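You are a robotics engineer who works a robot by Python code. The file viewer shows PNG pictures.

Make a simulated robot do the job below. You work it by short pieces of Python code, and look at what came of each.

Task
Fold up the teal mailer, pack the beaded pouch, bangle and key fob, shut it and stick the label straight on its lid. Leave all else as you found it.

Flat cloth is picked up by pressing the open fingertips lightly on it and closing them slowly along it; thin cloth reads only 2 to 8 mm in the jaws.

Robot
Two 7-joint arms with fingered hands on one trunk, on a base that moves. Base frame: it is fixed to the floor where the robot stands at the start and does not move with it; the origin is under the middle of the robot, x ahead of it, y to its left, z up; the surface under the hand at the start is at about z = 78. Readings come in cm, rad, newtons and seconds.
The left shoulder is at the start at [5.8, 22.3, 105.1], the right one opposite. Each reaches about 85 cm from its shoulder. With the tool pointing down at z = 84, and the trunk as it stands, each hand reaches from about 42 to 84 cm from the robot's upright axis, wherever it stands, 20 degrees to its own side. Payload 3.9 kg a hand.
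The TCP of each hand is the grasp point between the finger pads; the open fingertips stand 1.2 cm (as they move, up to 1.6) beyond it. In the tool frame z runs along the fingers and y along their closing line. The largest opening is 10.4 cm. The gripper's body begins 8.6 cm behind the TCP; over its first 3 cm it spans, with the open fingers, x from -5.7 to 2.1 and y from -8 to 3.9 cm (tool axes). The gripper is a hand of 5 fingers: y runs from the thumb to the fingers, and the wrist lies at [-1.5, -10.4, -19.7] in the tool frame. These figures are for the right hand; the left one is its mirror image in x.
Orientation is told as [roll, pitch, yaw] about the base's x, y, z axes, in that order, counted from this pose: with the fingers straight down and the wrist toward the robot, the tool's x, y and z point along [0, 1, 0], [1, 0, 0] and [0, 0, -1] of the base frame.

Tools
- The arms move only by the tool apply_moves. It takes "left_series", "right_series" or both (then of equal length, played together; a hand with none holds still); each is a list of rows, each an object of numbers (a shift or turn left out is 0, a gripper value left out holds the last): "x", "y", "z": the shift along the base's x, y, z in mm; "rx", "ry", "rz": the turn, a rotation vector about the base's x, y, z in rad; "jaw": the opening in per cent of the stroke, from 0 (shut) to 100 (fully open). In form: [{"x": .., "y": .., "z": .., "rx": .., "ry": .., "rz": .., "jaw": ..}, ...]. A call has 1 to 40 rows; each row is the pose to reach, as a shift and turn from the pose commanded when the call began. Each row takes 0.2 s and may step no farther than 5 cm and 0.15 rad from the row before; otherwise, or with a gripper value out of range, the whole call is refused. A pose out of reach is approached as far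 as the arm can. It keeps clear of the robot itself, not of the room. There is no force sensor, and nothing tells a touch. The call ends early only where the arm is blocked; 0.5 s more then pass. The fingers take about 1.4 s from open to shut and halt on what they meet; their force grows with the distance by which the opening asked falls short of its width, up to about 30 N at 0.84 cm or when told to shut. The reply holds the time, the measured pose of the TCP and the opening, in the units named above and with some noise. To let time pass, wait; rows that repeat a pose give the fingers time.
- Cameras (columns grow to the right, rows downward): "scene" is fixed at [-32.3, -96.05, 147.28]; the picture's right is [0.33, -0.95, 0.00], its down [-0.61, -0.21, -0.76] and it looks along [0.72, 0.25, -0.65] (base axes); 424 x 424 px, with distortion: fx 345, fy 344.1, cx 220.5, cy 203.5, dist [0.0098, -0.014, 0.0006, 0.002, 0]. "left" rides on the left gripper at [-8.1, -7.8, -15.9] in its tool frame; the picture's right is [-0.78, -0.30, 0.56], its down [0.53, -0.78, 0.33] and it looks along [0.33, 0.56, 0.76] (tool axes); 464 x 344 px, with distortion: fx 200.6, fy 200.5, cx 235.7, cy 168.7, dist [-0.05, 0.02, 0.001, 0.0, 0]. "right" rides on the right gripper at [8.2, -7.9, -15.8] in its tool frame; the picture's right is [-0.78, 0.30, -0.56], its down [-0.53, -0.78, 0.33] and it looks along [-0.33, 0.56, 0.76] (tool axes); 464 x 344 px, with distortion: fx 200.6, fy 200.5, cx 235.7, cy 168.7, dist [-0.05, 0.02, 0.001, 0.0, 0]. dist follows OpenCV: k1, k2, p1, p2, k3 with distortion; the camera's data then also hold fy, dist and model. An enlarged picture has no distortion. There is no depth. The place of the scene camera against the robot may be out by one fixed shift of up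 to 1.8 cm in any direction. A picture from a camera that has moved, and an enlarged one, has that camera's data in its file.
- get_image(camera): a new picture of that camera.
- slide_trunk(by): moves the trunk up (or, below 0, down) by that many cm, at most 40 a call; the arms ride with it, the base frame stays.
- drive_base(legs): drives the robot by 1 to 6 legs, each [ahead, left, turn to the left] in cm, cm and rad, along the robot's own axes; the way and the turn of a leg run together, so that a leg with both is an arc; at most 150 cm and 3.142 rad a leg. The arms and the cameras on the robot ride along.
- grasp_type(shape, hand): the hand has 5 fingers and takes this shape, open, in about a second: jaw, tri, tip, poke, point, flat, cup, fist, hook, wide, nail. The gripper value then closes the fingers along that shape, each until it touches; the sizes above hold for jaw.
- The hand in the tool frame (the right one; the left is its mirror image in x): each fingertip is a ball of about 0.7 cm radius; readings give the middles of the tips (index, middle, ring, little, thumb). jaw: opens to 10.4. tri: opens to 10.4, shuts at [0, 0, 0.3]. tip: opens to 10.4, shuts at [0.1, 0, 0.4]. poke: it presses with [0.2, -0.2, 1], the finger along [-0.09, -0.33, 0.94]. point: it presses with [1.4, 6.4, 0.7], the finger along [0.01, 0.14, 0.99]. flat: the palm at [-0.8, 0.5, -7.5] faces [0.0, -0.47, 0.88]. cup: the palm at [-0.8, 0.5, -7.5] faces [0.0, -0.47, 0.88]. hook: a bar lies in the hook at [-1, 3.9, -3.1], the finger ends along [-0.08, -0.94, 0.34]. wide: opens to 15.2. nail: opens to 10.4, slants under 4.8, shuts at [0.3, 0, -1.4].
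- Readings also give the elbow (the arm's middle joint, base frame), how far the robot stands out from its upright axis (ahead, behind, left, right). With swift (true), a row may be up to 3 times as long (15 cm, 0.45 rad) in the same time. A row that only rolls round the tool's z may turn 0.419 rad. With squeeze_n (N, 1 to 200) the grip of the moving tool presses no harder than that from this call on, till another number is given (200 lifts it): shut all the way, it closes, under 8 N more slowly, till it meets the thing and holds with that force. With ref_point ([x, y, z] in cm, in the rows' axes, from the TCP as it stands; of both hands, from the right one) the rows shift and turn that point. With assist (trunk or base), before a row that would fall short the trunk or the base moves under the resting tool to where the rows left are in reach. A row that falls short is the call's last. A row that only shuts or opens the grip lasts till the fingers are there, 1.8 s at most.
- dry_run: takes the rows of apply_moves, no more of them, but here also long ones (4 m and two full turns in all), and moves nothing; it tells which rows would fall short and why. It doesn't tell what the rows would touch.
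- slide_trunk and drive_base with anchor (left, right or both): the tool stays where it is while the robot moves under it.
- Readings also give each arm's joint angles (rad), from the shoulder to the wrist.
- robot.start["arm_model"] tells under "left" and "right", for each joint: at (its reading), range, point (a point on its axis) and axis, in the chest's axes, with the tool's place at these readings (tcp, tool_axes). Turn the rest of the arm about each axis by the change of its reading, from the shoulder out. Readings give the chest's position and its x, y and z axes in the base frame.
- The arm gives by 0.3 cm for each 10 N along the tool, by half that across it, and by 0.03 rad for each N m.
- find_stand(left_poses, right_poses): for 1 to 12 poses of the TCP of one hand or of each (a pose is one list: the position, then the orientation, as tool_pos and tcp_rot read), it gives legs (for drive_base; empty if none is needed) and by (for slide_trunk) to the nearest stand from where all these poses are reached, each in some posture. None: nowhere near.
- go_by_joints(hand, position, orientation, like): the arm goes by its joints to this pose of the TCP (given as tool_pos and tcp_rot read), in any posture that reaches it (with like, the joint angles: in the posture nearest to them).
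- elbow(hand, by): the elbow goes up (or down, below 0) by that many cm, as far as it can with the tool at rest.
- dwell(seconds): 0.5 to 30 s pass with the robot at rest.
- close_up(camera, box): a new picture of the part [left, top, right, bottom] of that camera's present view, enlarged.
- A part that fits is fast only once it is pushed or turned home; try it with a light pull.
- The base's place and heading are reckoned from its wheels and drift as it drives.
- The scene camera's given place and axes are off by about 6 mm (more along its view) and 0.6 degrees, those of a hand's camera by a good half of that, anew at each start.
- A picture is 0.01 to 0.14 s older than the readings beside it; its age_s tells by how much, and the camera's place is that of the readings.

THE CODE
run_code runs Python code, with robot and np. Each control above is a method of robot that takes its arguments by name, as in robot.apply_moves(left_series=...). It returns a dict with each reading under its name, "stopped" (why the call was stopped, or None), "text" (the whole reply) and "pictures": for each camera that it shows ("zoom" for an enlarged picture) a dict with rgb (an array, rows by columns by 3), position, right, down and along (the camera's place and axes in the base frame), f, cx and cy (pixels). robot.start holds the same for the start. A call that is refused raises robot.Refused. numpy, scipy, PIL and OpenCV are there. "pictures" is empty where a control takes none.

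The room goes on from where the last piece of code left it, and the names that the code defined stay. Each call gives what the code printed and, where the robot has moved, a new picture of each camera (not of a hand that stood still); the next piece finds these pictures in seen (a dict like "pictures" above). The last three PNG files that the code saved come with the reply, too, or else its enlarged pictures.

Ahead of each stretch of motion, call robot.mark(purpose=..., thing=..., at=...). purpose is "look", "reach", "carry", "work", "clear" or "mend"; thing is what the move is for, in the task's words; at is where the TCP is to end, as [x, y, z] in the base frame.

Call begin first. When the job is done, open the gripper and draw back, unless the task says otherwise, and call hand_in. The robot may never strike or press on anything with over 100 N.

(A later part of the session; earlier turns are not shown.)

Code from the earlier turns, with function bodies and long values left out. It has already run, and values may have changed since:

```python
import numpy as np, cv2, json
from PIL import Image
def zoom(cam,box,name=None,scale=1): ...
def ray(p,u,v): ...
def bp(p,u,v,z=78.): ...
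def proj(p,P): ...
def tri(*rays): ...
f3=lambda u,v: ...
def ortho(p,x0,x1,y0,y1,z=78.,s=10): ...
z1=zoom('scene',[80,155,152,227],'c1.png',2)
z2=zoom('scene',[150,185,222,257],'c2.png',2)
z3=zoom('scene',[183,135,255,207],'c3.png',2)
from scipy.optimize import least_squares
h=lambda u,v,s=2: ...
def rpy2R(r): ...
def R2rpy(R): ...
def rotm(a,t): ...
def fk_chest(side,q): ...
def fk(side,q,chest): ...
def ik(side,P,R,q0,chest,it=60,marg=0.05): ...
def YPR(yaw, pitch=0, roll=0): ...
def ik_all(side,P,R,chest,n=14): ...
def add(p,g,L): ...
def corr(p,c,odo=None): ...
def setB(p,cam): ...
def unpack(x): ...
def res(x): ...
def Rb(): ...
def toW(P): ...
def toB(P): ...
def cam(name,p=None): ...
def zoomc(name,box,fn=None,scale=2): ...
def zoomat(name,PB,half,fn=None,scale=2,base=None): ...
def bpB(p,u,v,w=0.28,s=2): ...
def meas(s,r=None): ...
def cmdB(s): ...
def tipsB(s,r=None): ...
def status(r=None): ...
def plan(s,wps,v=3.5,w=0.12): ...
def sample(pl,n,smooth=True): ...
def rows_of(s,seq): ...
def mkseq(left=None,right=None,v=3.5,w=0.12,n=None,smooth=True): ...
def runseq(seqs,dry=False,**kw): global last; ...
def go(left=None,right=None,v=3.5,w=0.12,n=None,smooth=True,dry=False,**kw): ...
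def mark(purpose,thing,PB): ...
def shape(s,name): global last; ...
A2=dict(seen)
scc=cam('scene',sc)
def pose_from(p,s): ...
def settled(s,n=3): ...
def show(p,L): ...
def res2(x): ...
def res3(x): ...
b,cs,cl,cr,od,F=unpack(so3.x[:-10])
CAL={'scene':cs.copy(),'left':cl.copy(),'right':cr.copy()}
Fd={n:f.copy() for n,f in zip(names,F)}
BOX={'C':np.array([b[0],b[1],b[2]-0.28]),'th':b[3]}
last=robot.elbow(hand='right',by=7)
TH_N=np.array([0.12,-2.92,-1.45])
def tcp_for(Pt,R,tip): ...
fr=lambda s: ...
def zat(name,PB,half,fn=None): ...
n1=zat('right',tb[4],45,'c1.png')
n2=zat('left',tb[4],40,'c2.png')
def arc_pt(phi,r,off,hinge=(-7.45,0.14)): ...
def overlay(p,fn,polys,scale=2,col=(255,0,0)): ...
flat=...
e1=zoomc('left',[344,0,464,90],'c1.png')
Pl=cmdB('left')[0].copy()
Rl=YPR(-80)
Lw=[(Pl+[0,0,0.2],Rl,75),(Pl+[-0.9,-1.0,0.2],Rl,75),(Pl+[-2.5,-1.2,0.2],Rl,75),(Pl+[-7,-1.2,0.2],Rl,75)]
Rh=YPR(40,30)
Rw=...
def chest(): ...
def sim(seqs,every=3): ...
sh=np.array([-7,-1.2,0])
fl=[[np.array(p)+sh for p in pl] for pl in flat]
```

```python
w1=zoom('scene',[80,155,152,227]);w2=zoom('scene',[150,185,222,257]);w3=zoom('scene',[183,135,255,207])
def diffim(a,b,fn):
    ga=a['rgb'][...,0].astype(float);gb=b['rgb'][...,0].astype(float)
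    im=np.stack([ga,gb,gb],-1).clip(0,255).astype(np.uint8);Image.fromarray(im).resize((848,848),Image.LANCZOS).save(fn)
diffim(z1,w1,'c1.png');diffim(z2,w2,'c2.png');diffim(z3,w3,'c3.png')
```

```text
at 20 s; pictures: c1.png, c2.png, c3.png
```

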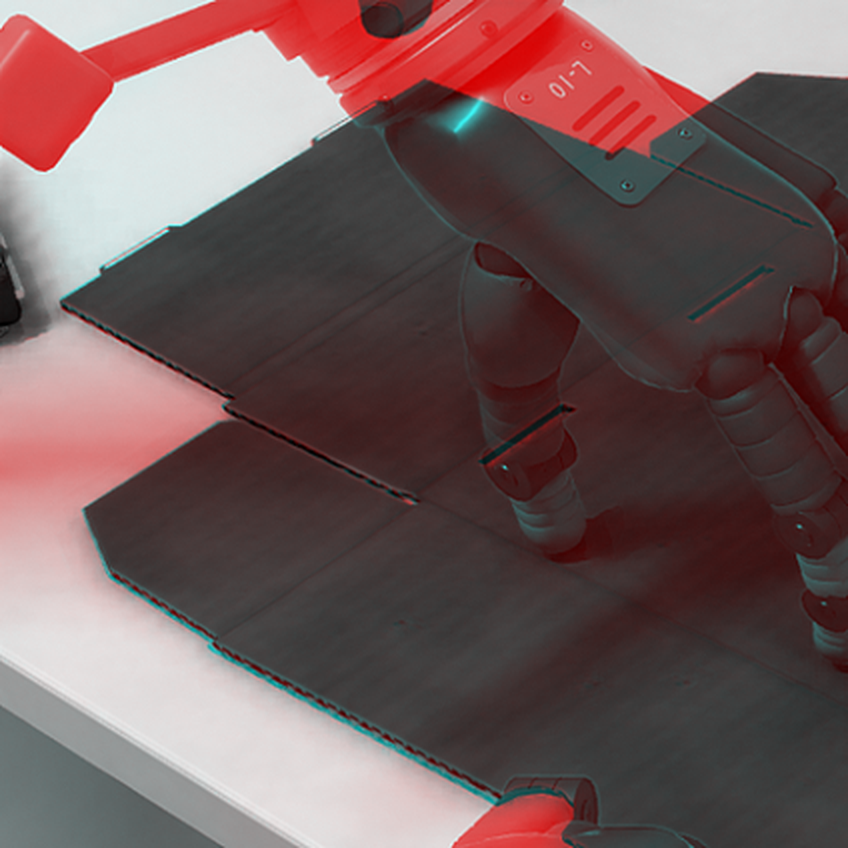

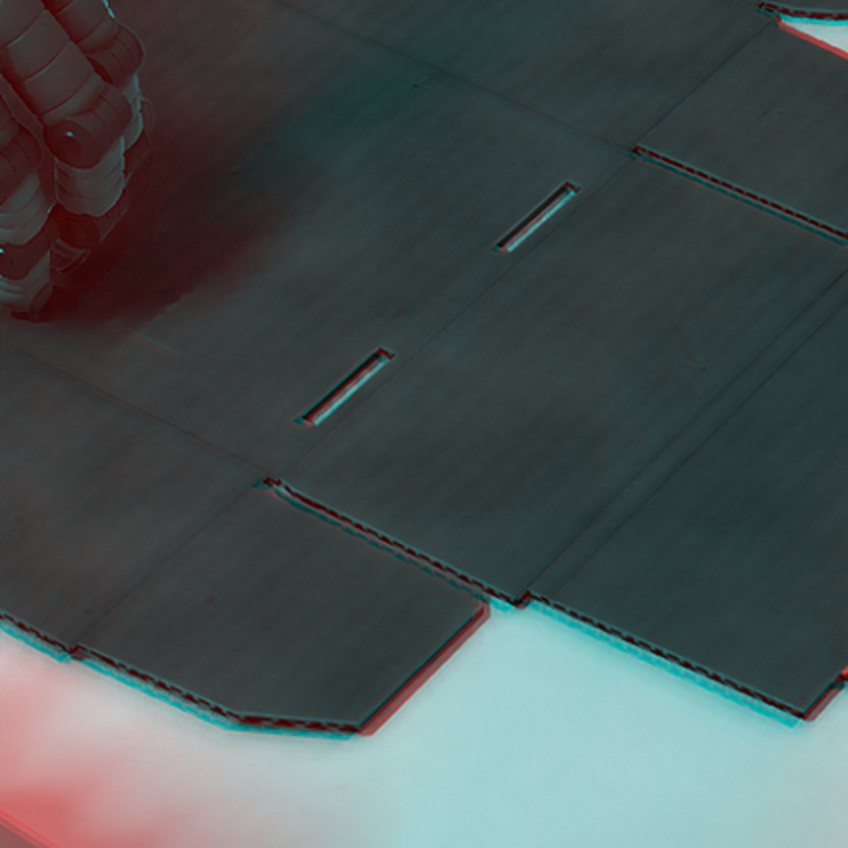

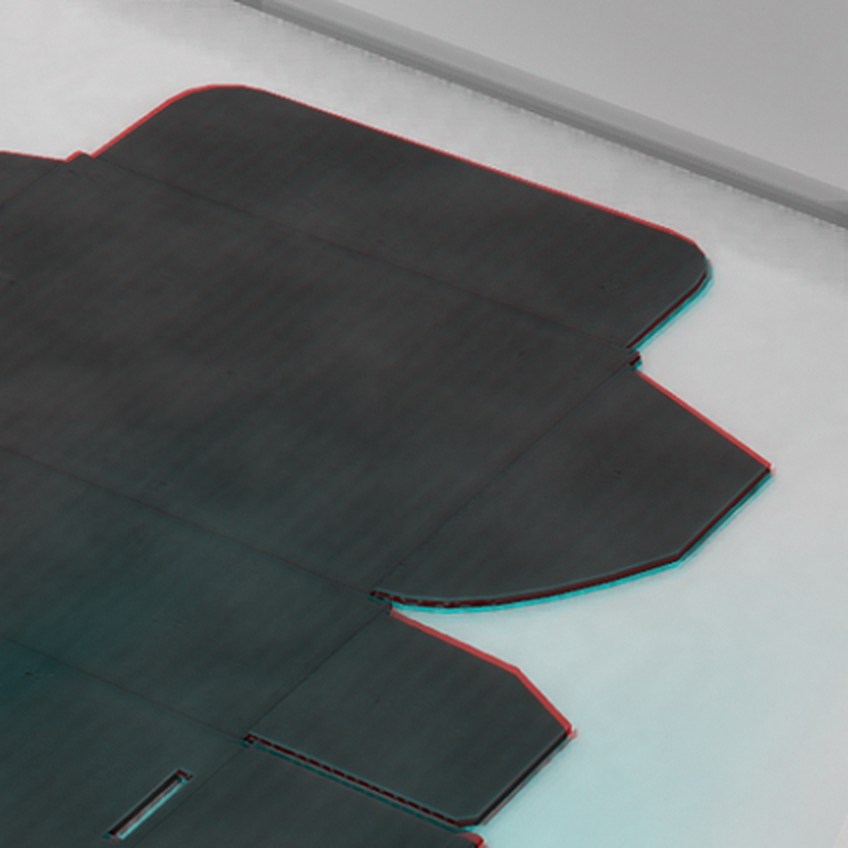

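```python
def match(a,b,u,v,hw=14,sr=14):
    x,y=h(u,v);x,y=int(round(x)),int(round(y))
    A=cv2.resize(a['rgb'],None,fx=4,fy=4,interpolation=cv2.INTER_CUBIC)[...,0];B=cv2.resize(b['rgb'],None,fx=4,fy=4,interpolation=cv2.INTER_CUBIC)[...,0]
    A=np.pad(A,200,mode='edge');B=np.pad(B,200,mode='edge');X,Y=x*4+200,y*4+200
    T=A[Y-hw*4:Y+hw*4,X-hw*4:X+hw*4];Sx=B[Y-(hw+sr)*4:Y+(hw+sr)*4,X-(hw+sr)*4:X+(hw+sr)*4]
    m=cv2.matchTemplate(Sx,T,cv2.TM_CCOEFF_NORMED);_,mx,_,loc=cv2.minMaxLoc(m);return (np.array(loc)/4-sr)*2,mx
L=[(z1,w1,'inn',-1,1,61,300),(z1,w1,'out',-1,1,222,405),(z1,w1,'wall',-1,1,208,645),(z1,w1,'ear',-1,1,82,510),(z2,w2,'slit',-1,-1,260,484),(z2,w2,'slit',1,-1,632,152),(z2,w2,'out',-1,-1,507,606),(z2,w2,'inn',-1,-1,792,719),(z2,w2,'wall',-1,-1,62,654),(z2,w2,'ear',-1,-1,347,733),(z2,w2,'slotA',-1,-1,299,424),(z3,w3,'lidF',1,1,82,154),(z3,w3,'dust1',1,-1,770,471),(z3,w3,'ear',1,-1,567,733)]
D=[]
for a,b_,nm,su,sv,u,v in L:
    d,mx=match(a,b_,u,v);ca=corr(a,CAL['scene']);P0=bpB(ca,u,v);P1=bpB(ca,u+d[0],v+d[1]);D.append((nm,su,sv,P0,P1-P0));print(nm,su,sv,d,round(mx,2),P0[:2],(P1-P0)[:2])
use=[d for d in D if not(d[0] in('wall','ear') and d[1]<0)]
Am=np.concatenate([[[1,0,-d[3][1]],[0,1,d[3][0]]] for d in use]);bm=np.concatenate([d[4][:2] for d in use]);mv=np.linalg.lstsq(Am,bm,rcond=None)[0];print(mv,np.degrees(mv[2]))
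for d in D: print(d[0],d[1],d[2],(d[4][:2]-[mv[0]-mv[2]*d[3][1],mv[1]+mv[2]*d[3][0]]).round(2))
print('edge at first contact',bpB(n2,227,237),bpB(n2,600,694),bpB(n1,0,36),bpB(n1,645,393))
```

```text
inn -1 1 [0.5 2.5] 0.99 [-6.78 26.02] [-0.07 -0.11]
out -1 1 [2.  1.5] 0.99 [-7.54 18.6 ] [-0.01 -0.1 ]
wall -1 1 [ 5. -2.] 0.99 [-14.44  11.2 ] [ 0.12 -0.04]
ear -1 1 [ 2.5 -0.5] 0.98 [-12.63  18.1 ] [ 0.05 -0.04]
slit -1 -1 [10.  -3.5] 0.96 [ -7.54 -11.36] [ 0.23 -0.12]
slit 1 -1 [ 5.  -4.5] 0.94 [  7.6  -11.29] [0.23 0.  ]
out -1 -1 [11.5 -5.5] 0.99 [ -7.49 -18.66] [ 0.29 -0.11]
inn -1 -1 [12.5 -7.5] 0.98 [ -6.75 -26.07] [ 0.35 -0.1 ]
wall -1 -1 [13.  -5.5] 0.96 [-14.36 -11.24] [ 0.29 -0.13]
ear -1 -1 [14. -6.] 0.96 [-12.64 -18.12] [ 0.32 -0.14]
slotA -1 -1 [ 8.5 -3.5] 0.94 [ -5.39 -10.78] [ 0.21 -0.09]
lidF 1 1 [-3.5 -2.5] 1.0 [28.77 10.38] [0.06 0.19]
dust1 1 -1 [ 0. -6.] 1.0 [ 25.94 -16.51] [0.26 0.15]
ear 1 -1 [ 4. -6.] 0.99 [ 12.59 -18.12] [0.27 0.05]
[ 0.13 -0.05  0.01] 0.45272295895807707
inn -1 1 [ 0. -0.]
out -1 1 [-0.    0.01]
wall -1 1 [0.08 0.12]
ear -1 1 [0.06 0.11]
slit -1 -1 [ 0.   -0.01]
slit 1 -1 [ 0.   -0.01]
out -1 -1 [ 0.01 -0.  ]
inn -1 -1 [0. 0.]
wall -1 -1 [0.07 0.04]
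ear -1 -1 [0.04 0.01]
slotA -1 -1 [-0.01  0.  ]
lidF 1 1 [0.01 0.01]
dust1 1 -1 [-0.01 -0.  ]
ear 1 -1 [-0.01 -0.  ]
edge at first contact [-14.39 -11.02   0.28] [-14.39  -3.81   0.28] [-14.53  -2.92   0.28] [-14.5   -9.42   0.28]
at 20 s; pictures: none, as the robot has not moved
```

```python
def move_box(du,dv,dth):
    BOX['C']=toW([du,dv,0]);BOX['th']+=dth
move_box(mv[0],mv[1],mv[2])
Pl=cmdB('left')[0];Rl=YPR(-80)
Lw=[(Pl+[0.6,0,1.3],Rl,80),((2.5,-0.7,2.6),Rl,100),((3.5,-1,1.7),Rl,100),((3.5,-1,0.6),Rl,100,0.6)]
Rs=YPR(0,5);vt=-5.5
Rw=[(tcp_for((-19,-7,2.2),YPR(12,14),TH_N),YPR(12,14),42),(tcp_for((-16.2,vt,1.3),Rs,TH_N),Rs,42),(tcp_for((-15.7,vt,0.56),Rs,TH_N),Rs,42,0.6)]
mark('reach','teal mailer',Rw[-1][0])
go(left=Lw,right=Rw,v=2.5)
def fw_wp(phi,comp,R=Rs):
    a=np.radians(phi);p=arc_pt(phi,6.97-comp,(-0.64,0.42));return (tcp_for((p[0],vt,p[1]),R,TH_N),R,42,0.5)
Rw=[(tcp_for((-14.55,vt,0.56),Rs,TH_N),Rs,42,0.5),fw_wp(5,0.55),fw_wp(12,0.6),fw_wp(20,0.65)]
mark('work','teal mailer',Rw[-1][0])
go(right=Rw,smooth=False);status()
tb=tipsB('right');n1=zat('right',tb[4],80,'c1.png');n2=zat('left',tb[4],60,'c2.png')
```

```text
NOTE None ["left joints allow a turn about the tool's z of: [0.524, -2.269]", "right joints allow a turn about the tool's z of: [0.524, -4.538]"]
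NOTE None ["right joints allow a turn about the tool's z of: [0.524, -4.363]"]
t 24.9 stopped None
left jaw tcpB [ 3.95 -1.11  1.16] meas-cmd [ 0.45 -0.11  0.56] rot [-0.019, -0.012, -0.0] open 9.58 elbowB [-22.  27.  18.] q [ 1.04  0.1  -0.87  1.03  1.2  -1.21 -0.8 ]
   tips tool [[-0.63, 5.89, 0.28], [1.08, 6.0, 0.42], [2.77, 5.94, 0.03], [4.26, 5.47, -1.84], [0.04, -5.63, 0.19]] 
   tipsB [[4.35, -7.03, 1.0], [6.05, -6.84, 0.88], [7.7, -6.48, 1.28], [9.07, -5.72, 3.15], [3.01, 4.44, 0.86]]
right nail tcpB [-10.89  -5.66   1.41] meas-cmd [ 0.1  -0.04 -0.12] rot [0.001, 0.0, -0.001] open 4.35 elbowB [-30. -36.  16.] q [ 0.81  0.61 -1.24  2.17  0.2  -1.59  1.3 ]
   tips tool [[0.13, 2.78, -1.38], [-0.91, -0.34, -4.7], [-2.48, -0.72, -5.5], [-3.7, -0.78, -6.14], [0.08, -2.86, -1.5]] 
   tipsB [[-8.24, -5.54, 3.03], [-11.64, -6.58, 6.07], [-12.09, -8.15, 6.83], [-12.21, -9.37, 7.46], [-13.87, -5.58, 2.66]]
at 28 s; pictures: scene, right, left, c1.png, c2.png
```

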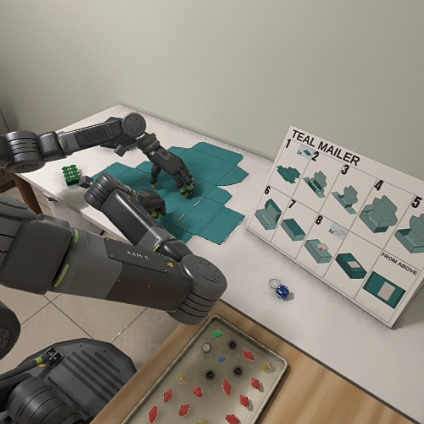

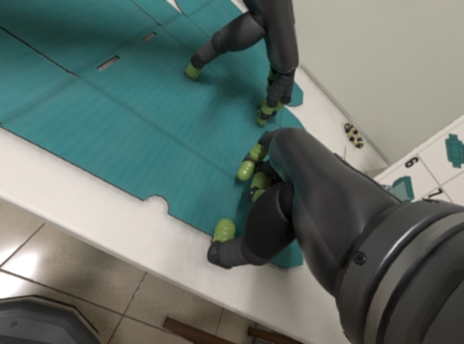

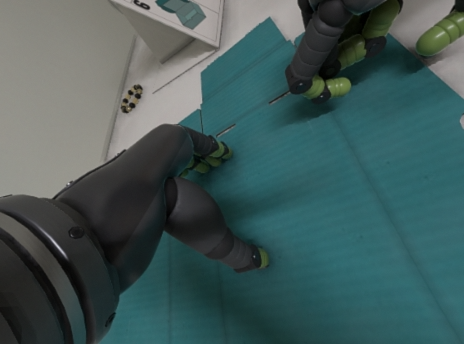

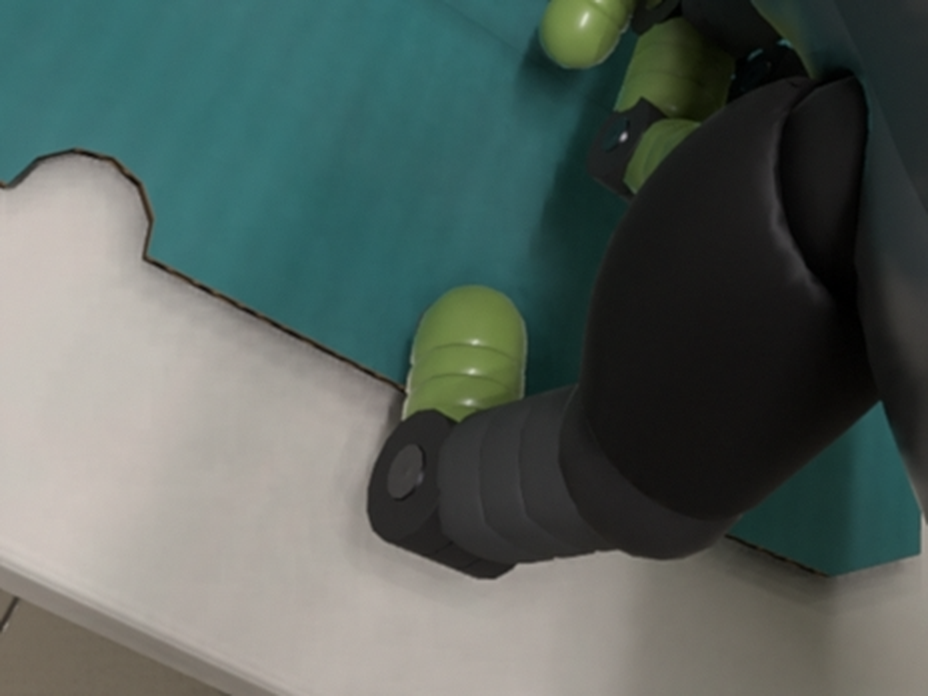

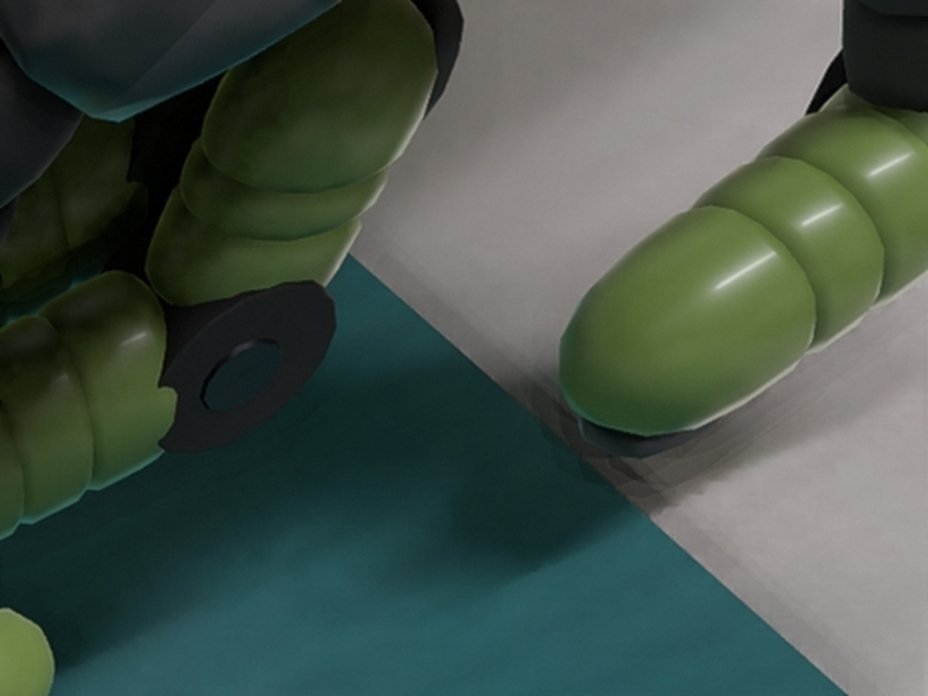

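```python
def track(verbose=True,skip=()):
    w1=zoom('scene',[80,155,152,227]);w2=zoom('scene',[150,185,222,257]);w3=zoom('scene',[183,135,255,207]);Wm={id(z1):w1,id(z2):w2,id(z3):w3}
    D=[]
    for a,_,nm,su,sv,u,v in L:
        d,mx=match(a,Wm[id(a)],u,v,sr=22);ca=corr(a,CAL['scene']);P0=np.array([Fd[nm][0]*su,Fd[nm][1]*sv]);P1=bpB(ca,u+d[0],v+d[1])[:2]
        P00=(bp(ca,*h(u,v),C0[2]+0.28)-C0)@rotm([0,0,1],th0)
        if mx>0.9: D.append((nm,su,sv,P00[:2],P1-P00[:2]))
    use=[d for d in D if not(d[0] in('wall','ear') and d[1]<0)]
    Am=np.concatenate([[[1,0,-d[3][1]],[0,1,d[3][0]]] for d in use]);bm=np.concatenate([d[4][:2] for d in use]);mv=np.linalg.lstsq(Am,bm,rcond=None)[0];print('move',mv,np.degrees(mv[2]))
    for d in D: print(d[0],d[1],d[2],(d[4][:2]-[mv[0]-mv[2]*d[3][1],mv[1]+mv[2]*d[3][0]]).round(2),end='; ')
    return mv,(w1,w2,w3)
C0=np.array([b[0],b[1],b[2]-0.28]);th0=b[3]
mv,ww=track()
Image.fromarray(ww[0]['rgb']).resize((848,848),Image.LANCZOS).save('c1.png')
print();print([bpB(n1,u,v) for u,v in[(146,257),(400,387),(826,571)]],[bpB(n2,u,v) for u,v in[(350,256),(842,694)]])
```

```text
move [ 0.29 -0.11  0.01] 0.4403025852552905
wall -1 1 [-0.19  2.06]; slit 1 -1 [0. 0.]; out -1 -1 [0.01 0.01]; inn -1 -1 [0.02 0.01]; lidF 1 1 [-0.01 -0.  ]; dust1 1 -1 [-0.   -0.01]; ear 1 -1 [-0.02 -0.01]; 
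[array([-14.03,  -1.27,   0.28]), array([-14.  ,  -5.88,   0.28]), array([-13.34, -15.79,   0.28])] [array([-13.99, -10.67,   0.28]), array([-14.04,  -2.85,   0.28])]
at 31 s; pictures: c1.png
```

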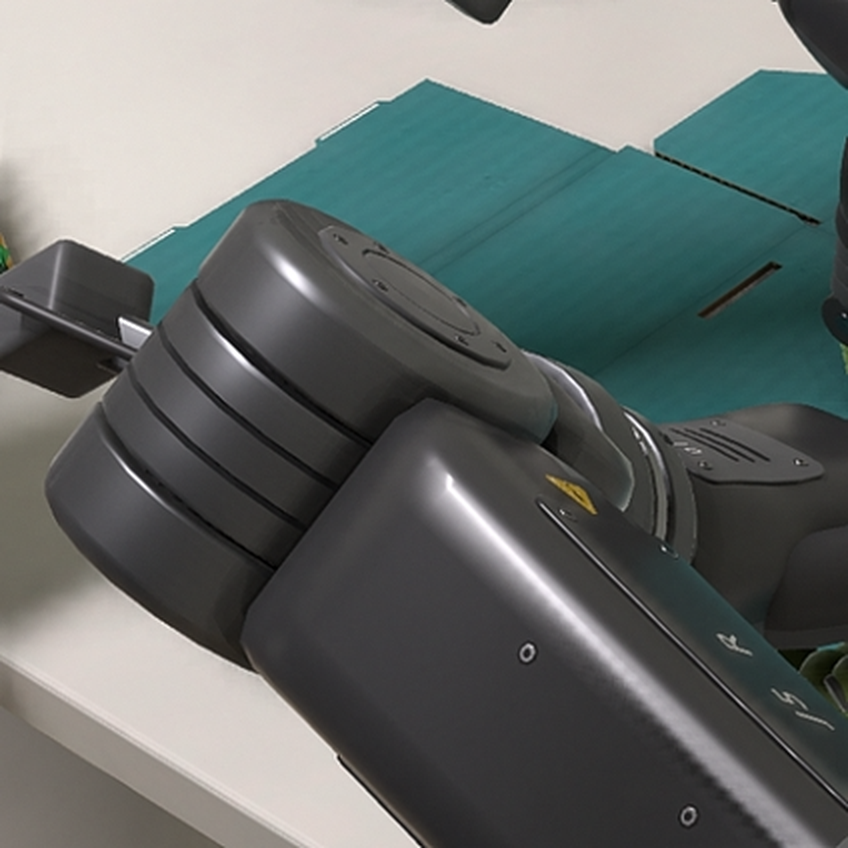

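```python
move_box(mv[0],mv[1],mv[2])
e1=zoomc('scene',[20,160,90,230],'c1.png');e2=zoomc('right',[0,120,240,300],'c2.png');e3=zoomc('scene',[210,280,290,360],'c3.png')
```

```text
at 35 s; pictures: c1.png, c2.png, c3.png
```

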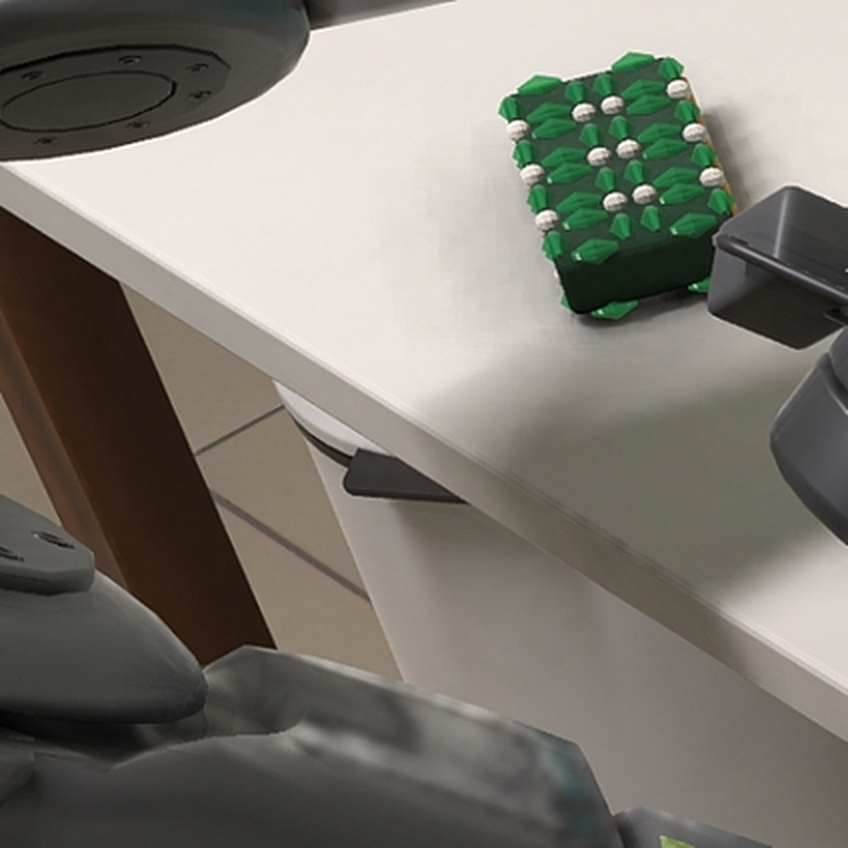

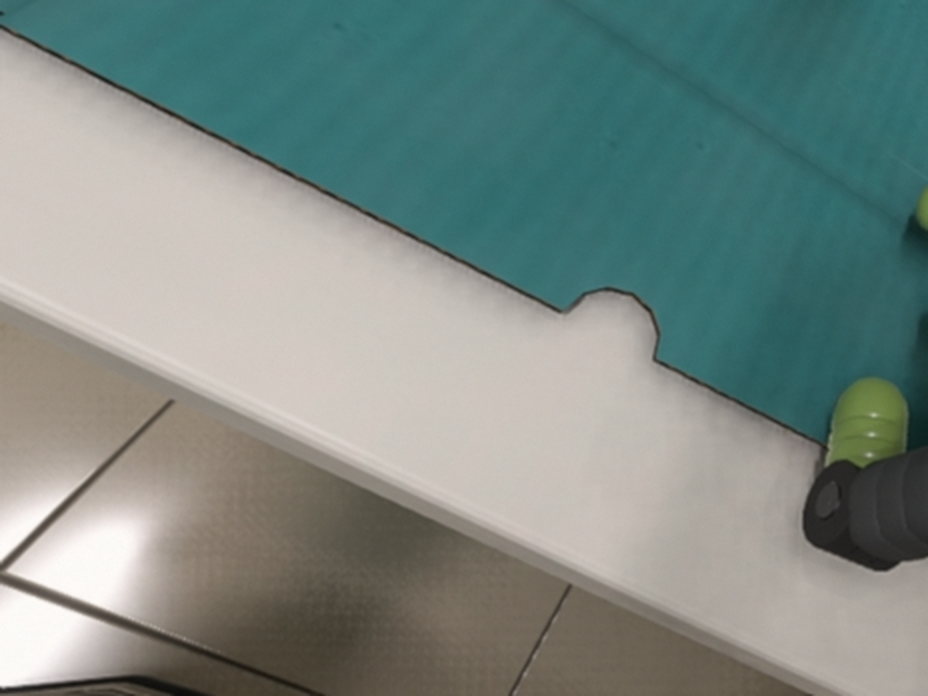

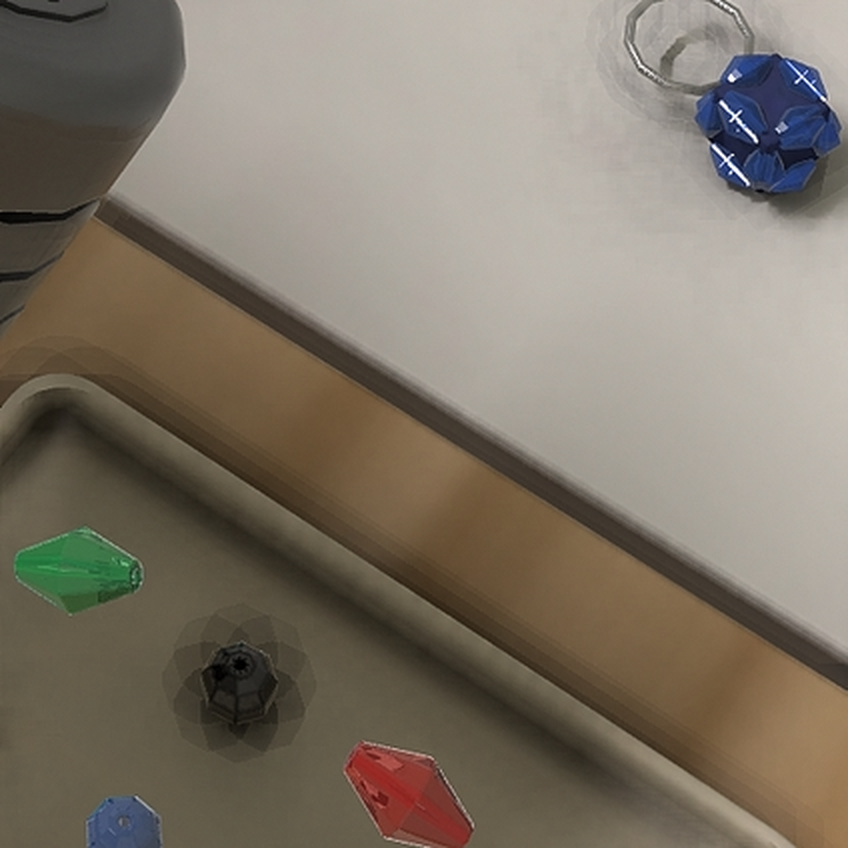

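```python
E=np.array([bpB(e1,30,183,-0.15),bpB(e1,440,440,-0.15),bpB(e1,847,697,-0.15),bpB(e2,0,292,-0.15),bpB(e2,560,570,-0.15),bpB(e2,830,690,-0.15),bpB(e3,110,197,-0.15),bpB(e3,847,655,-0.15)])
print(E);pf=np.polyfit(E[:,1],E[:,0],1);print(pf,np.degrees(pf[0]))
EDGE_W=toW([[pf[1]+pf[0]*v,v,0] for v in(-30,30)])
print('blank edge',bpB(e2,0,26),bpB(e2,563,311),bpB(e2,655,358),bpB(e2,825,443))
print('wood corner',tri(ray(scc,*f3(625,881)),ray(cam('right',A2['right']),91,235))); 
print(toB(tri(ray(scc,*f3(625,881)),ray(cam('right',A2['right']),91,235))[0]))
IX_L=np.array([-0.61,5.85,0.28]);IX_N=np.array([0.13,2.78,-1.38])
RL_=YPR(-10,-10);RR_=YPR(10,-22)
Pl=cmdB('left')[0]
Lw=[(Pl+[0.3,1,2.5],YPR(-72,0),100),(tcp_for((9,17,3.5),YPR(-20,-8),IX_L),YPR(-20,-8),100),(tcp_for((8.6,19.6,2),RL_,IX_L),RL_,100),(tcp_for((8.4,19.5,0.75),RL_,IX_L),RL_,100,0.8)]
Rw=[(tcp_for((-6,-14,5),YPR(5,-5),IX_N),YPR(5,-5),42),(tcp_for((6,-19.5,3.5),RR_,IX_N),RR_,42),(tcp_for((8.5,-20.3,2),RR_,IX_N),RR_,42),(tcp_for((8.4,-20.3,0.8),RR_,IX_N),RR_,42,0.8)]
sq=mkseq(left=Lw,right=Rw,v=3);runseq(sq,dry=True);sim(sq);
```

```text
[[-15.87  46.74  -0.15]
 [-16.97  27.64  -0.15]
 [-17.95  11.26  -0.15]
 [-17.89   8.43  -0.15]
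 [-18.66  -1.35  -0.15]
 [-18.94  -7.88  -0.15]
 [-20.47 -35.04  -0.15]
 [-21.43 -52.62  -0.15]]
[  0.06 -18.5 ] 3.208524063432869
blank edge [-14.33  11.3    0.28] [-14.3    1.17   0.28] [-14.3   -1.04   0.28] [-14.26  -5.7    0.28]
wood corner (array([ 11.9 , -78.58,  79.55]), [0.16, 0.16])
[-21.41 -32.46   1.46]
DRY 13 every row is in reach
left fingertips at the last pose, as now bent (base frame): [[53.1, -34.9, 78.7], [53.8, -33.3, 78.6], [54.5, -31.9, 79.0], [55.1, -30.4, 80.9], [42.9, -29.9, 80.9]]
right fingertips at the last pose, as now bent (base frame): [[43.8, -73.8, 78.9], [42.0, -74.7, 83.2], [41.9, -76.3, 84.0], [42.0, -77.5, 84.6], [38.5, -73.5, 81.2]]
left 0 tcp [ 3.4 -0.6  1.8] elbow [-22.  28.  18.] wrist [ 2. 10. 22.] q [ 1.   0.1 -0.9  1.1  1.2 -1.2 -0.7] err 0.0
left 3 tcp [3.7 4.7 3.9] elbow [-23.  33.  18.] wrist [-0. 14. 24.] q [ 1.   0.3 -0.9  1.3  1.  -1.2 -0.2] err 0.0
left 6 tcp [ 3.8 13.9  4.5] elbow [-25.  38.  17.] wrist [-2. 20. 25.] q [ 0.9  0.4 -0.8  1.5  0.9 -1.3  0.1] err 0.0
left 9 tcp [ 3.6 20.4  4.3] elbow [-27.  41.  17.] wrist [-3. 24. 25.] q [ 0.9  0.5 -0.8  1.6  0.7 -1.4  0.4] err 0.0
left 12 tcp [ 2.9 21.1  2. ] elbow [-28.  41.  16.] wrist [-4. 24. 23.] q [ 0.9  0.5 -0.8  1.6  0.7 -1.4  0.5] err 0.0
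right 0 tcp [-11.3  -6.9   2. ] elbow [-31. -37.  17.] wrist [-23.  -8.  21.] q [ 0.8  0.7 -1.2  2.2  0.3 -1.6  1.3] err 0.0
right 3 tcp [ -9.2 -13.9   3.8] elbow [-33. -42.  21.] wrist [-18. -16.  24.] q [ 0.9  0.9 -1.1  2.1  0.6 -1.4  1. ] err 0.0
right 6 tcp [ -3.5 -17.9   3.7] elbow [-30. -41.  23.] wrist [ -9. -20.  25.] q [ 1.   0.8 -1.1  1.8  0.9 -1.4  0.7] err 0.0
right 9 tcp [  4.2 -20.6   2.8] elbow [-25. -36.  24.] wrist [  2. -22.  25.] q [ 1.2  0.6 -1.1  1.2  1.1 -1.4  0.3] err 0.0
right 12 tcp [  5.4 -21.    0.6] elbow [-24. -35.  24.] wrist [  3. -23.  23.] q [ 1.2  0.6 -1.1  1.1  1.1 -1.3  0.3] err 0.0
at 37 s; pictures: scene
```

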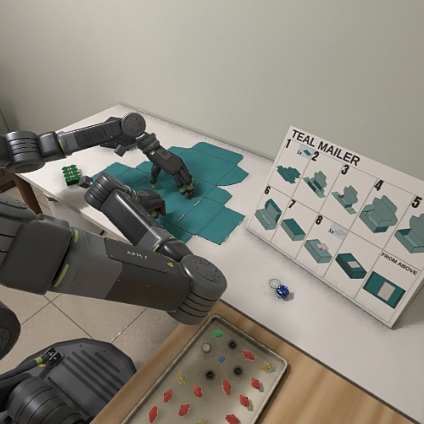

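```python
IX_R=np.array([0.09,5.79,0.32])
RL_=YPR(-8,-10,4);RR_=YPR(8,-10)
Lw=[(Pl+[0.3,1,2.5],YPR(-72,0),100),(tcp_for((9,17,3.5),YPR(-20,-8),IX_L),YPR(-20,-8),100),(tcp_for((8.5,19.8,1.8),RL_,IX_L),RL_,100),(tcp_for((8.1,19.7,0.58),RL_,IX_L),RL_,100,0.8)]
Rw=[(tcp_for((-6,-13,5),YPR(4,-2),IX_N),YPR(4,-2),55),(tcp_for((6,-19.5,3.8),RR_,IX_R),RR_,100),(tcp_for((8.5,-20.5,1.8),RR_,IX_R),RR_,100),(tcp_for((8.1,-20.5,0.58),RR_,IX_R),RR_,100,0.8)]
mark('mend','teal mailer',Lw[-1][0])
go(left=Lw,right=Rw,v=3);status()
def moved(P,du,dv,dth): return rotm([0,0,1],dth)@np.array(P,float)+[du,dv,0]
steps=[(0,0,0),(-0.6,-0.9,0),(-1.5,-1.4,-0.004),(-4,-1.5,-0.02),(-7.2,-1.5,-0.056)]
Lw=[(tcp_for(moved((7.35,19.2,0.58),*s),RL_,IX_L),RL_,100,0.6 if i<3 else 1.2) for i,s in enumerate(steps)]
Rw=[(tcp_for(moved((7.35,-20.5,0.58),*s),RR_,IX_R),RR_,100,0.6 if i<3 else 1.2) for i,s in enumerate(steps)]
print(Lw[-1][0],Rw[-1][0])
```

```text
NOTE None ["left joints allow a turn about the tool's z of: [1.92, -1.047]", "right joints allow a turn about the tool's z of: [2.269, -1.571]"]
t 40.9 stopped None
left jaw tcpB [ 2.67 21.11  2.2 ] meas-cmd [0.15 0.11 0.29] rot [-0.003, -0.005, 0.002] open 9.76 elbowB [-27.  40.  17.] q [ 0.87  0.51 -0.79  1.59  0.58 -1.48  0.54]
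   tips tool [[-0.63, 5.89, 0.28], [1.13, 5.89, 0.42], [2.77, 5.94, 0.03], [4.31, 5.52, -1.82], [0.05, -5.93, 0.27]] 
   tipsB [[8.3, 19.79, 0.9], [8.51, 21.54, 0.88], [8.85, 23.12, 1.36], [8.94, 24.53, 3.35], [-3.17, 21.92, 2.94]]
right nail tcpB [  2.66 -21.24   1.86] meas-cmd [ 0.14  0.14 -0.04] rot [0.002, -0.002, -0.0] open 9.17 elbowB [-30. -40.  23.] q [ 1.03  0.77 -1.05  1.55  0.91 -1.21  0.54]
   tips tool [[0.06, 5.78, 0.21], [-0.91, -0.34, -4.7], [-2.48, -0.72, -5.5], [-3.7, -0.78, -6.14], [0.02, -6.01, 0.13]] 
   tipsB [[8.25, -20.39, 0.67], [3.25, -22.08, 6.55], [3.23, -23.67, 7.4], [3.45, -24.87, 8.04], [-3.23, -22.04, 2.76]]
[-4.37 18.57  1.91] [ -6.59 -23.25   1.9 ]
at 41 s; pictures: scene, right, left
```

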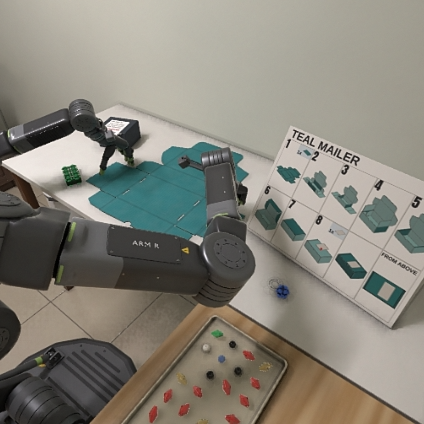

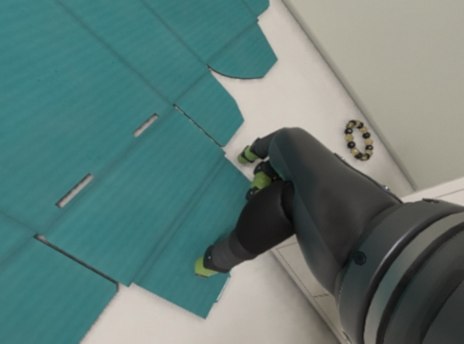

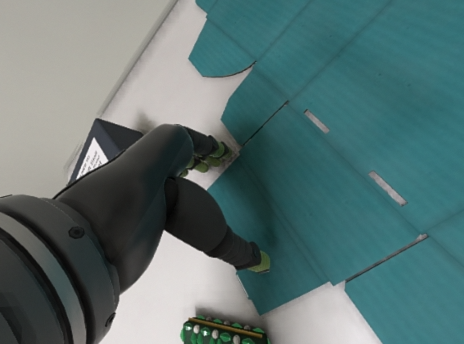

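```python
Lw=[(tcp_for(moved((7.35,19.2,0.38),*s),RL_,IX_L),RL_,100,0.6 if i<3 else 1.2) for i,s in enumerate(steps)]
Rw=[(tcp_for(moved((7.35,-20.5,0.5),*s),RR_,IX_R),RR_,100,0.6 if i<3 else 1.2) for i,s in enumerate(steps)]
Lw=[(tcp_for((8.0,19.6,0.38),RL_,IX_L),RL_,100,0.4)]+Lw;Rw=[(tcp_for((8.0,-20.5,0.5),RR_,IX_R),RR_,100,0.4)]+Rw
mark('mend','teal mailer',Lw[-1][0])
go(left=Lw,right=Rw);status()
fl=[[moved(p,*steps[-1]) for p in pl] for pl in flat]
overlay(cam('right',fr('right')),'c1.png',fl);overlay(cam('left',fr('left')),'c2.png',fl)
```

```text
NOTE None ["left joints allow a turn about the tool's z of: [3.491, -0.698]", "right joints allow a turn about the tool's z of: [2.443, -3.316]"]
t 45.0 stopped None
left jaw tcpB [-4.22 18.61  2.02] meas-cmd [0.15 0.05 0.31] rot [-0.005, -0.02, 0.0] open 9.76 elbowB [-30.  42.  15.] q [ 0.76  0.56 -0.82  1.87  0.52 -1.58  0.71]
   tips tool [[-0.57, 5.8, 0.37], [1.13, 5.89, 0.42], [2.77, 5.94, 0.03], [4.31, 5.52, -1.82], [0.0, -5.99, 0.06]] 
   tipsB [[1.33, 17.36, 0.73], [1.65, 19.03, 0.78], [1.98, 20.61, 1.27], [2.04, 22.02, 3.26], [-10.1, 19.37, 2.88]]
right nail tcpB [ -6.52 -23.06   1.78] meas-cmd [ 0.07  0.19 -0.04] rot [0.003, -0.007, 0.001] open 9.17 elbowB [-36. -46.  24.] q [ 0.9   1.02 -1.05  1.92  0.88 -1.19  0.71]
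   tips tool [[-0.06, 5.38, 0.29], [-0.91, -0.34, -4.7], [-2.48, -0.72, -5.5], [-3.7, -0.78, -6.14], [0.02, -6.01, 0.13]] 
   tipsB [[-1.31, -22.38, 0.6], [-5.95, -23.91, 6.47], [-5.97, -25.5, 7.32], [-5.75, -26.7, 7.96], [-12.41, -23.87, 2.66]]
at 47 s; pictures: scene, right, left, c1.png, c2.png
```

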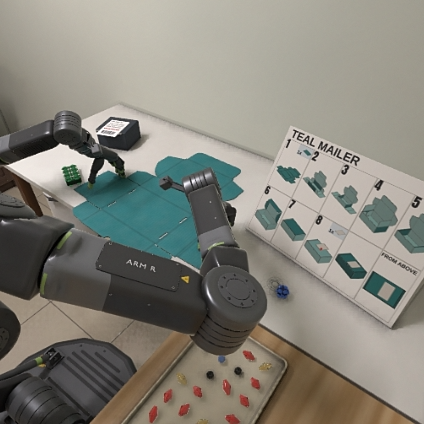

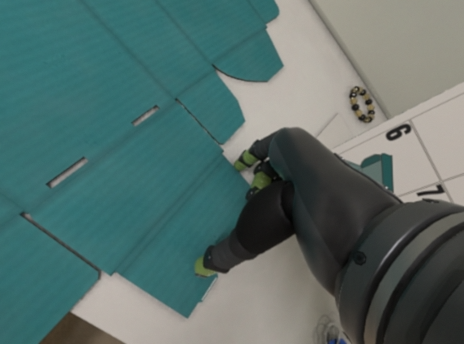

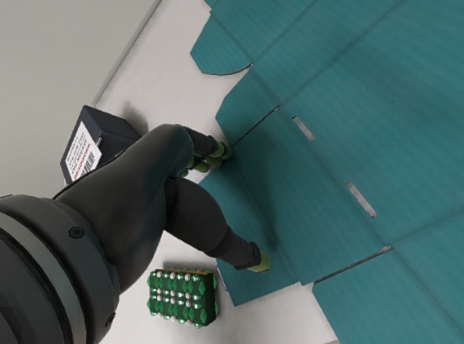

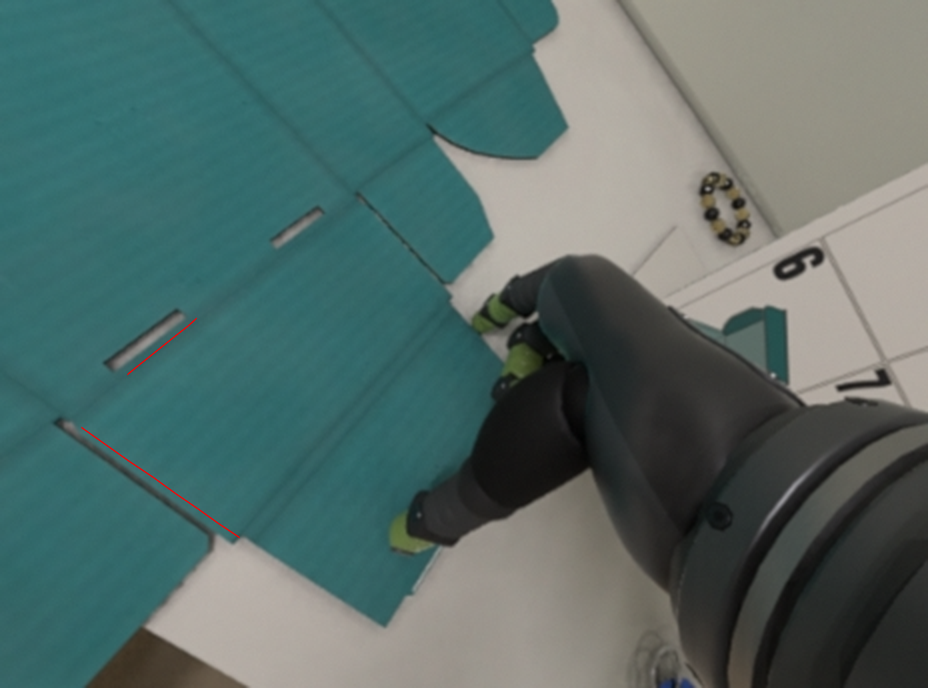

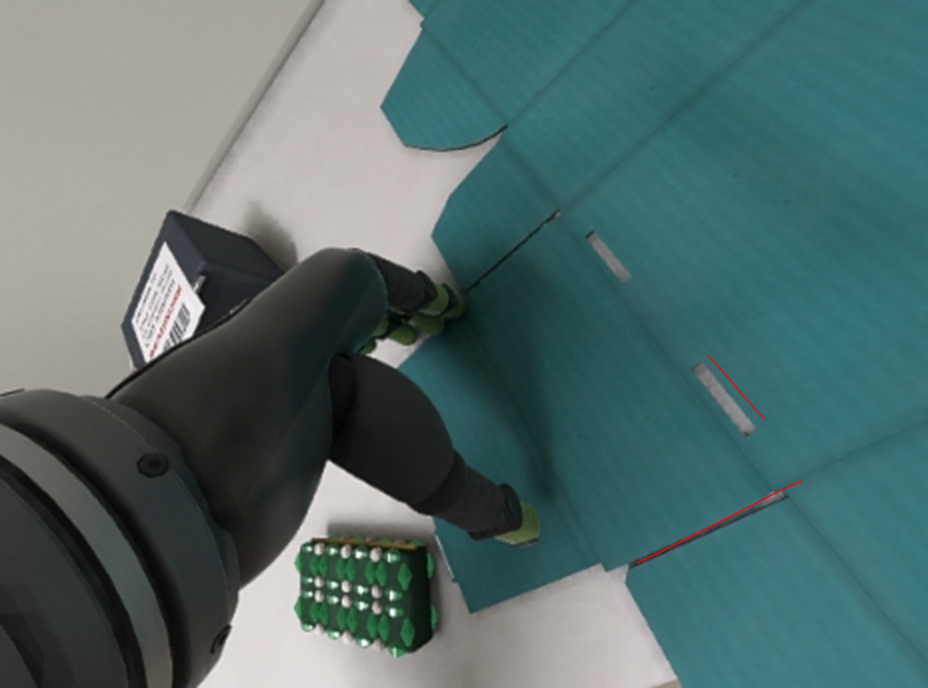

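```python
def fitbox(obs,apply=True):
    # obs: (cam,(u,v,w) in the box frame,px,py at scale 2)
    def f(x):
        return np.concatenate([(proj(c,toW(moved(P,*x)))[0]-h(px,py))/c['f']*np.dot(toW(moved(P,*x))-c['position'],c['along']) for c,P,px,py in obs])
    s_=least_squares(f,[0,0,0],loss='soft_l1',f_scale=0.15);print('box move',s_.x[:2],np.degrees(s_.x[2]).round(2),'res',s_.fun.round(2))
    if apply: move_box(*s_.x)
    return s_.x
FP=lambda nm,su,sv:(Fd[nm][0]*su,Fd[nm][1]*sv,0.28)
cr_=cam('right',fr('right'));cl_=cam('left',fr('left'))
fitbox([(cr_,FP('slit',-1,-1),57,421),(cr_,FP('slotA',-1,-1),108,365),(cr_,FP('slotB',-1,-1),181,313),(cr_,FP('slotB',1,-1),274,245),(cr_,FP('slotA',1,-1),321,209),(cr_,FP('slit',1,-1),358,194),
(cl_,FP('slit',-1,1),787,494),(cl_,FP('slotA',-1,1),749,432),(cl_,FP('slotB',-1,1),697,367),(cl_,FP('slotB',1,1),627,278),(cl_,FP('slotA',1,1),591,233),(cl_,FP('slit',1,1),558,213)])
print(toB(EDGE_W),cmdB('left')[0],cmdB('right')[0])
Pl=cmdB('left')[0];Pr=cmdB('right')[0]
Rl=YPR(-80)
Lw=[(Pl+[0.5,0,2.2],YPR(-14,-6),100),((2,8,3.6),YPR(-65),100),((1.5,4,2.4),Rl,100),((1.5,4,0.8),Rl,100,0.8)]
Rh=YPR(40,30)
Rw=[(Pr+[0.3,0.5,2.6],YPR(10,-4),95),(tcp_for((-12,-13,4.5),YPR(30,16),TH_N),YPR(30,16),55),(tcp_for((-16.5,-9.5,1.8),Rh,TH_N),Rh,42),(tcp_for((-16.4,-9.3,-1.3),Rh,TH_N),Rh,42,1.5),(tcp_for((-13.0,-6.8,-1.3),Rh,TH_N),Rh,42,1.5)]
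sq=mkseq(left=Lw,right=Rw,v=3);runseq(sq,dry=True);sim(sq);
```

```text
box move [-7.39 -1.  ] -3.98 res [ 0.1   0.08  0.05  0.17  0.02  0.08 -0.07  0.03 -0.06  0.03 -0.13 -0.01 -0.04 -0.11  0.11 -0.05 -0.02 -0.1  -0.1   0.07 -0.19  0.1  -0.07  0.01]
[[-10.75 -29.82   0.  ]
 [-11.56  30.27   0.  ]] [ 1.66 19.72  1.71] [  2.35 -22.15   1.82]
DRY 15 every row is in reach
left fingertips at the last pose, as now bent (base frame): [[34.4, -52.5, 78.3], [35.9, -53.7, 78.4], [37.5, -54.0, 78.8], [39.1, -53.9, 80.6], [36.2, -41.9, 78.6]]
right fingertips at the last pose, as now bent (base frame): [[25.5, -51.0, 79.0], [19.3, -54.7, 80.9], [19.4, -56.4, 81.4], [19.5, -57.7, 81.9], [16.7, -54.8, 73.9]]
left 0 tcp [ 1.8 19.7  2.5] elbow [-26.  42.  15.] wrist [-5. 21. 24.] q [ 0.8  0.6 -0.8  1.9  0.6 -1.6  0.7] err 0.0
left 3 tcp [ 2.2 18.7  3.9] elbow [-26.  44.  16.] wrist [-5. 24. 24.] q [ 0.8  0.6 -0.8  1.9  0.8 -1.4  0.4] err 0.0
left 6 tcp [ 2.1 13.9  3.8] elbow [-25.  42.  16.] wrist [-4. 22. 24.] q [ 0.8  0.6 -0.8  1.8  0.9 -1.3  0. ] err 0.0
left 9 tcp [2.  8.2 3.6] elbow [-22.  39.  16.] wrist [-1. 18. 23.] q [ 0.9  0.5 -0.9  1.7  1.1 -1.2 -0.3] err 0.0
left 12 tcp [1.5 4.  2. ] elbow [-20.  35.  16.] wrist [ 1. 15. 22.] q [ 0.9  0.4 -1.   1.5  1.2 -1.3 -0.6] err 0.0
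left 14 tcp [1.5 4.  0.8] elbow [-20.  35.  16.] wrist [ 1. 15. 21.] q [ 0.9  0.4 -1.   1.5  1.2 -1.2 -0.6] err 0.0
right 0 tcp [  2.6 -21.9   3.6] elbow [-26. -47.  25.] wrist [ -5. -25.  24.] q [ 0.9  1.  -1.   2.   0.9 -1.2  0.7] err 0.0
right 3 tcp [ -1.5 -17.5   4.3] elbow [-29. -49.  25.] wrist [-12. -23.  23.] q [ 0.8  1.1 -1.   2.2  0.6 -1.   0.9] err 0.0
right 6 tcp [ -9.5 -11.2   3.9] elbow [-32. -49.  22.] wrist [-22. -21.  20.] q [ 0.5  1.1 -1.1  2.5  0.1 -0.9  1. ] err 0.0
right 9 tcp [-13.9  -7.4   1.2] elbow [-37. -49.  20.] wrist [-27. -21.  13.] q [ 0.2  1.1 -1.1  2.4 -0.5 -0.6  1.3] err 0.0
right 12 tcp [-12.8  -6.5  -1.1] elbow [-37. -47.  18.] wrist [-26. -20.  11.] q [ 0.2  1.  -1.1  2.3 -0.6 -0.6  1.3] err 0.0
right 14 tcp [-10.4  -4.8  -1.1] elbow [-34. -46.  16.] wrist [-24. -18.  11.] q [ 0.3  1.  -1.1  2.3 -0.4 -0.6  1.2] err 0.0
at 50 s; pictures: scene
```

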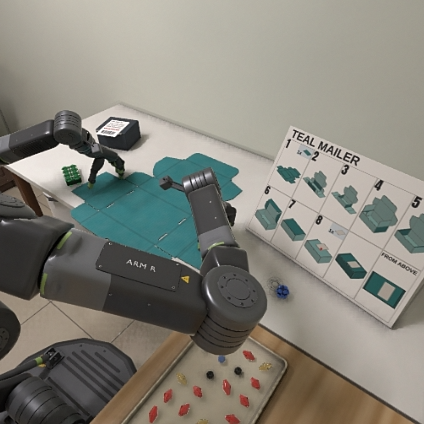

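```python
vt=-8.3
Lw=[(Pl+[0.5,0,2.2],YPR(-14,-6),100),((1.6,8.5,3.6),YPR(-65),100),((0.8,4.5,2.4),Rl,95),((0.8,4.5,0.7),Rl,95,0.8)]
Rw=[(Pr+[0.3,0.5,2.6],YPR(10,-4),95),(tcp_for((-12,-14,4.5),YPR(30,16),TH_N),YPR(30,16),55),(tcp_for((-16.5,vt-2.7,1.8),Rh,TH_N),Rh,42),(tcp_for((-16.4,vt-2.5,-1.3),Rh,TH_N),Rh,42,1.5),(tcp_for((-13.1,vt,-1.3),Rh,TH_N),Rh,42,1.5)]
mark('reach','teal mailer',Rw[-1][0])
go(left=Lw,right=Rw,v=3);status()
def fw2(phi,rt=5.6):
    a=np.radians(phi);R=YPR(40,30-10*min(1,phi/80))
    return (tcp_for((-7.45-rt*np.cos(a)-0.95*np.sin(a),vt,0.14+rt*np.sin(a)-0.95*np.cos(a)),R,TH_N),R,42)
```

```text
NOTE None ["left joints allow a turn about the tool's z of: [2.443, -2.094]", "right joints allow a turn about the tool's z of: [2.269, -5.061]"]
t 54.7 stopped None
left jaw tcpB [0.95 4.4  1.23] meas-cmd [ 0.15 -0.1   0.53] rot [-0.013, -0.012, 0.006] open 9.66 elbowB [-21.  36.  15.] q [ 0.89  0.38 -0.94  1.57  1.22 -1.23 -0.6 ]
   tips tool [[-0.6, 5.74, 0.21], [1.24, 5.79, 0.27], [2.73, 5.73, 0.01], [4.29, 5.35, -1.67], [0.05, -5.8, 0.18]] 
   tipsB [[1.39, -1.36, 1.11], [3.21, -1.07, 1.06], [4.66, -0.74, 1.33], [6.11, -0.07, 3.02], [-0.04, 10.11, 0.97]]
right nail tcpB [-10.56  -6.5   -1.06] meas-cmd [-0.03 -0.2   0.04] rot [0.005, -0.002, -0.004] open 4.31 elbowB [-35. -47.  18.] q [ 0.26  1.01 -1.09  2.27 -0.47 -0.55  1.22]
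   tips tool [[0.1, 2.84, -1.38], [-0.91, -0.34, -4.7], [-2.48, -0.72, -5.5], [-3.61, -0.72, -6.11], [0.22, -2.97, -1.31]] 
   tipsB [[-9.26, -5.31, 1.57], [-12.01, -8.91, 2.83], [-11.57, -10.59, 3.33], [-11.08, -11.65, 3.85], [-13.18, -8.4, -1.42]]
at 55 s; pictures: scene, right, left
```

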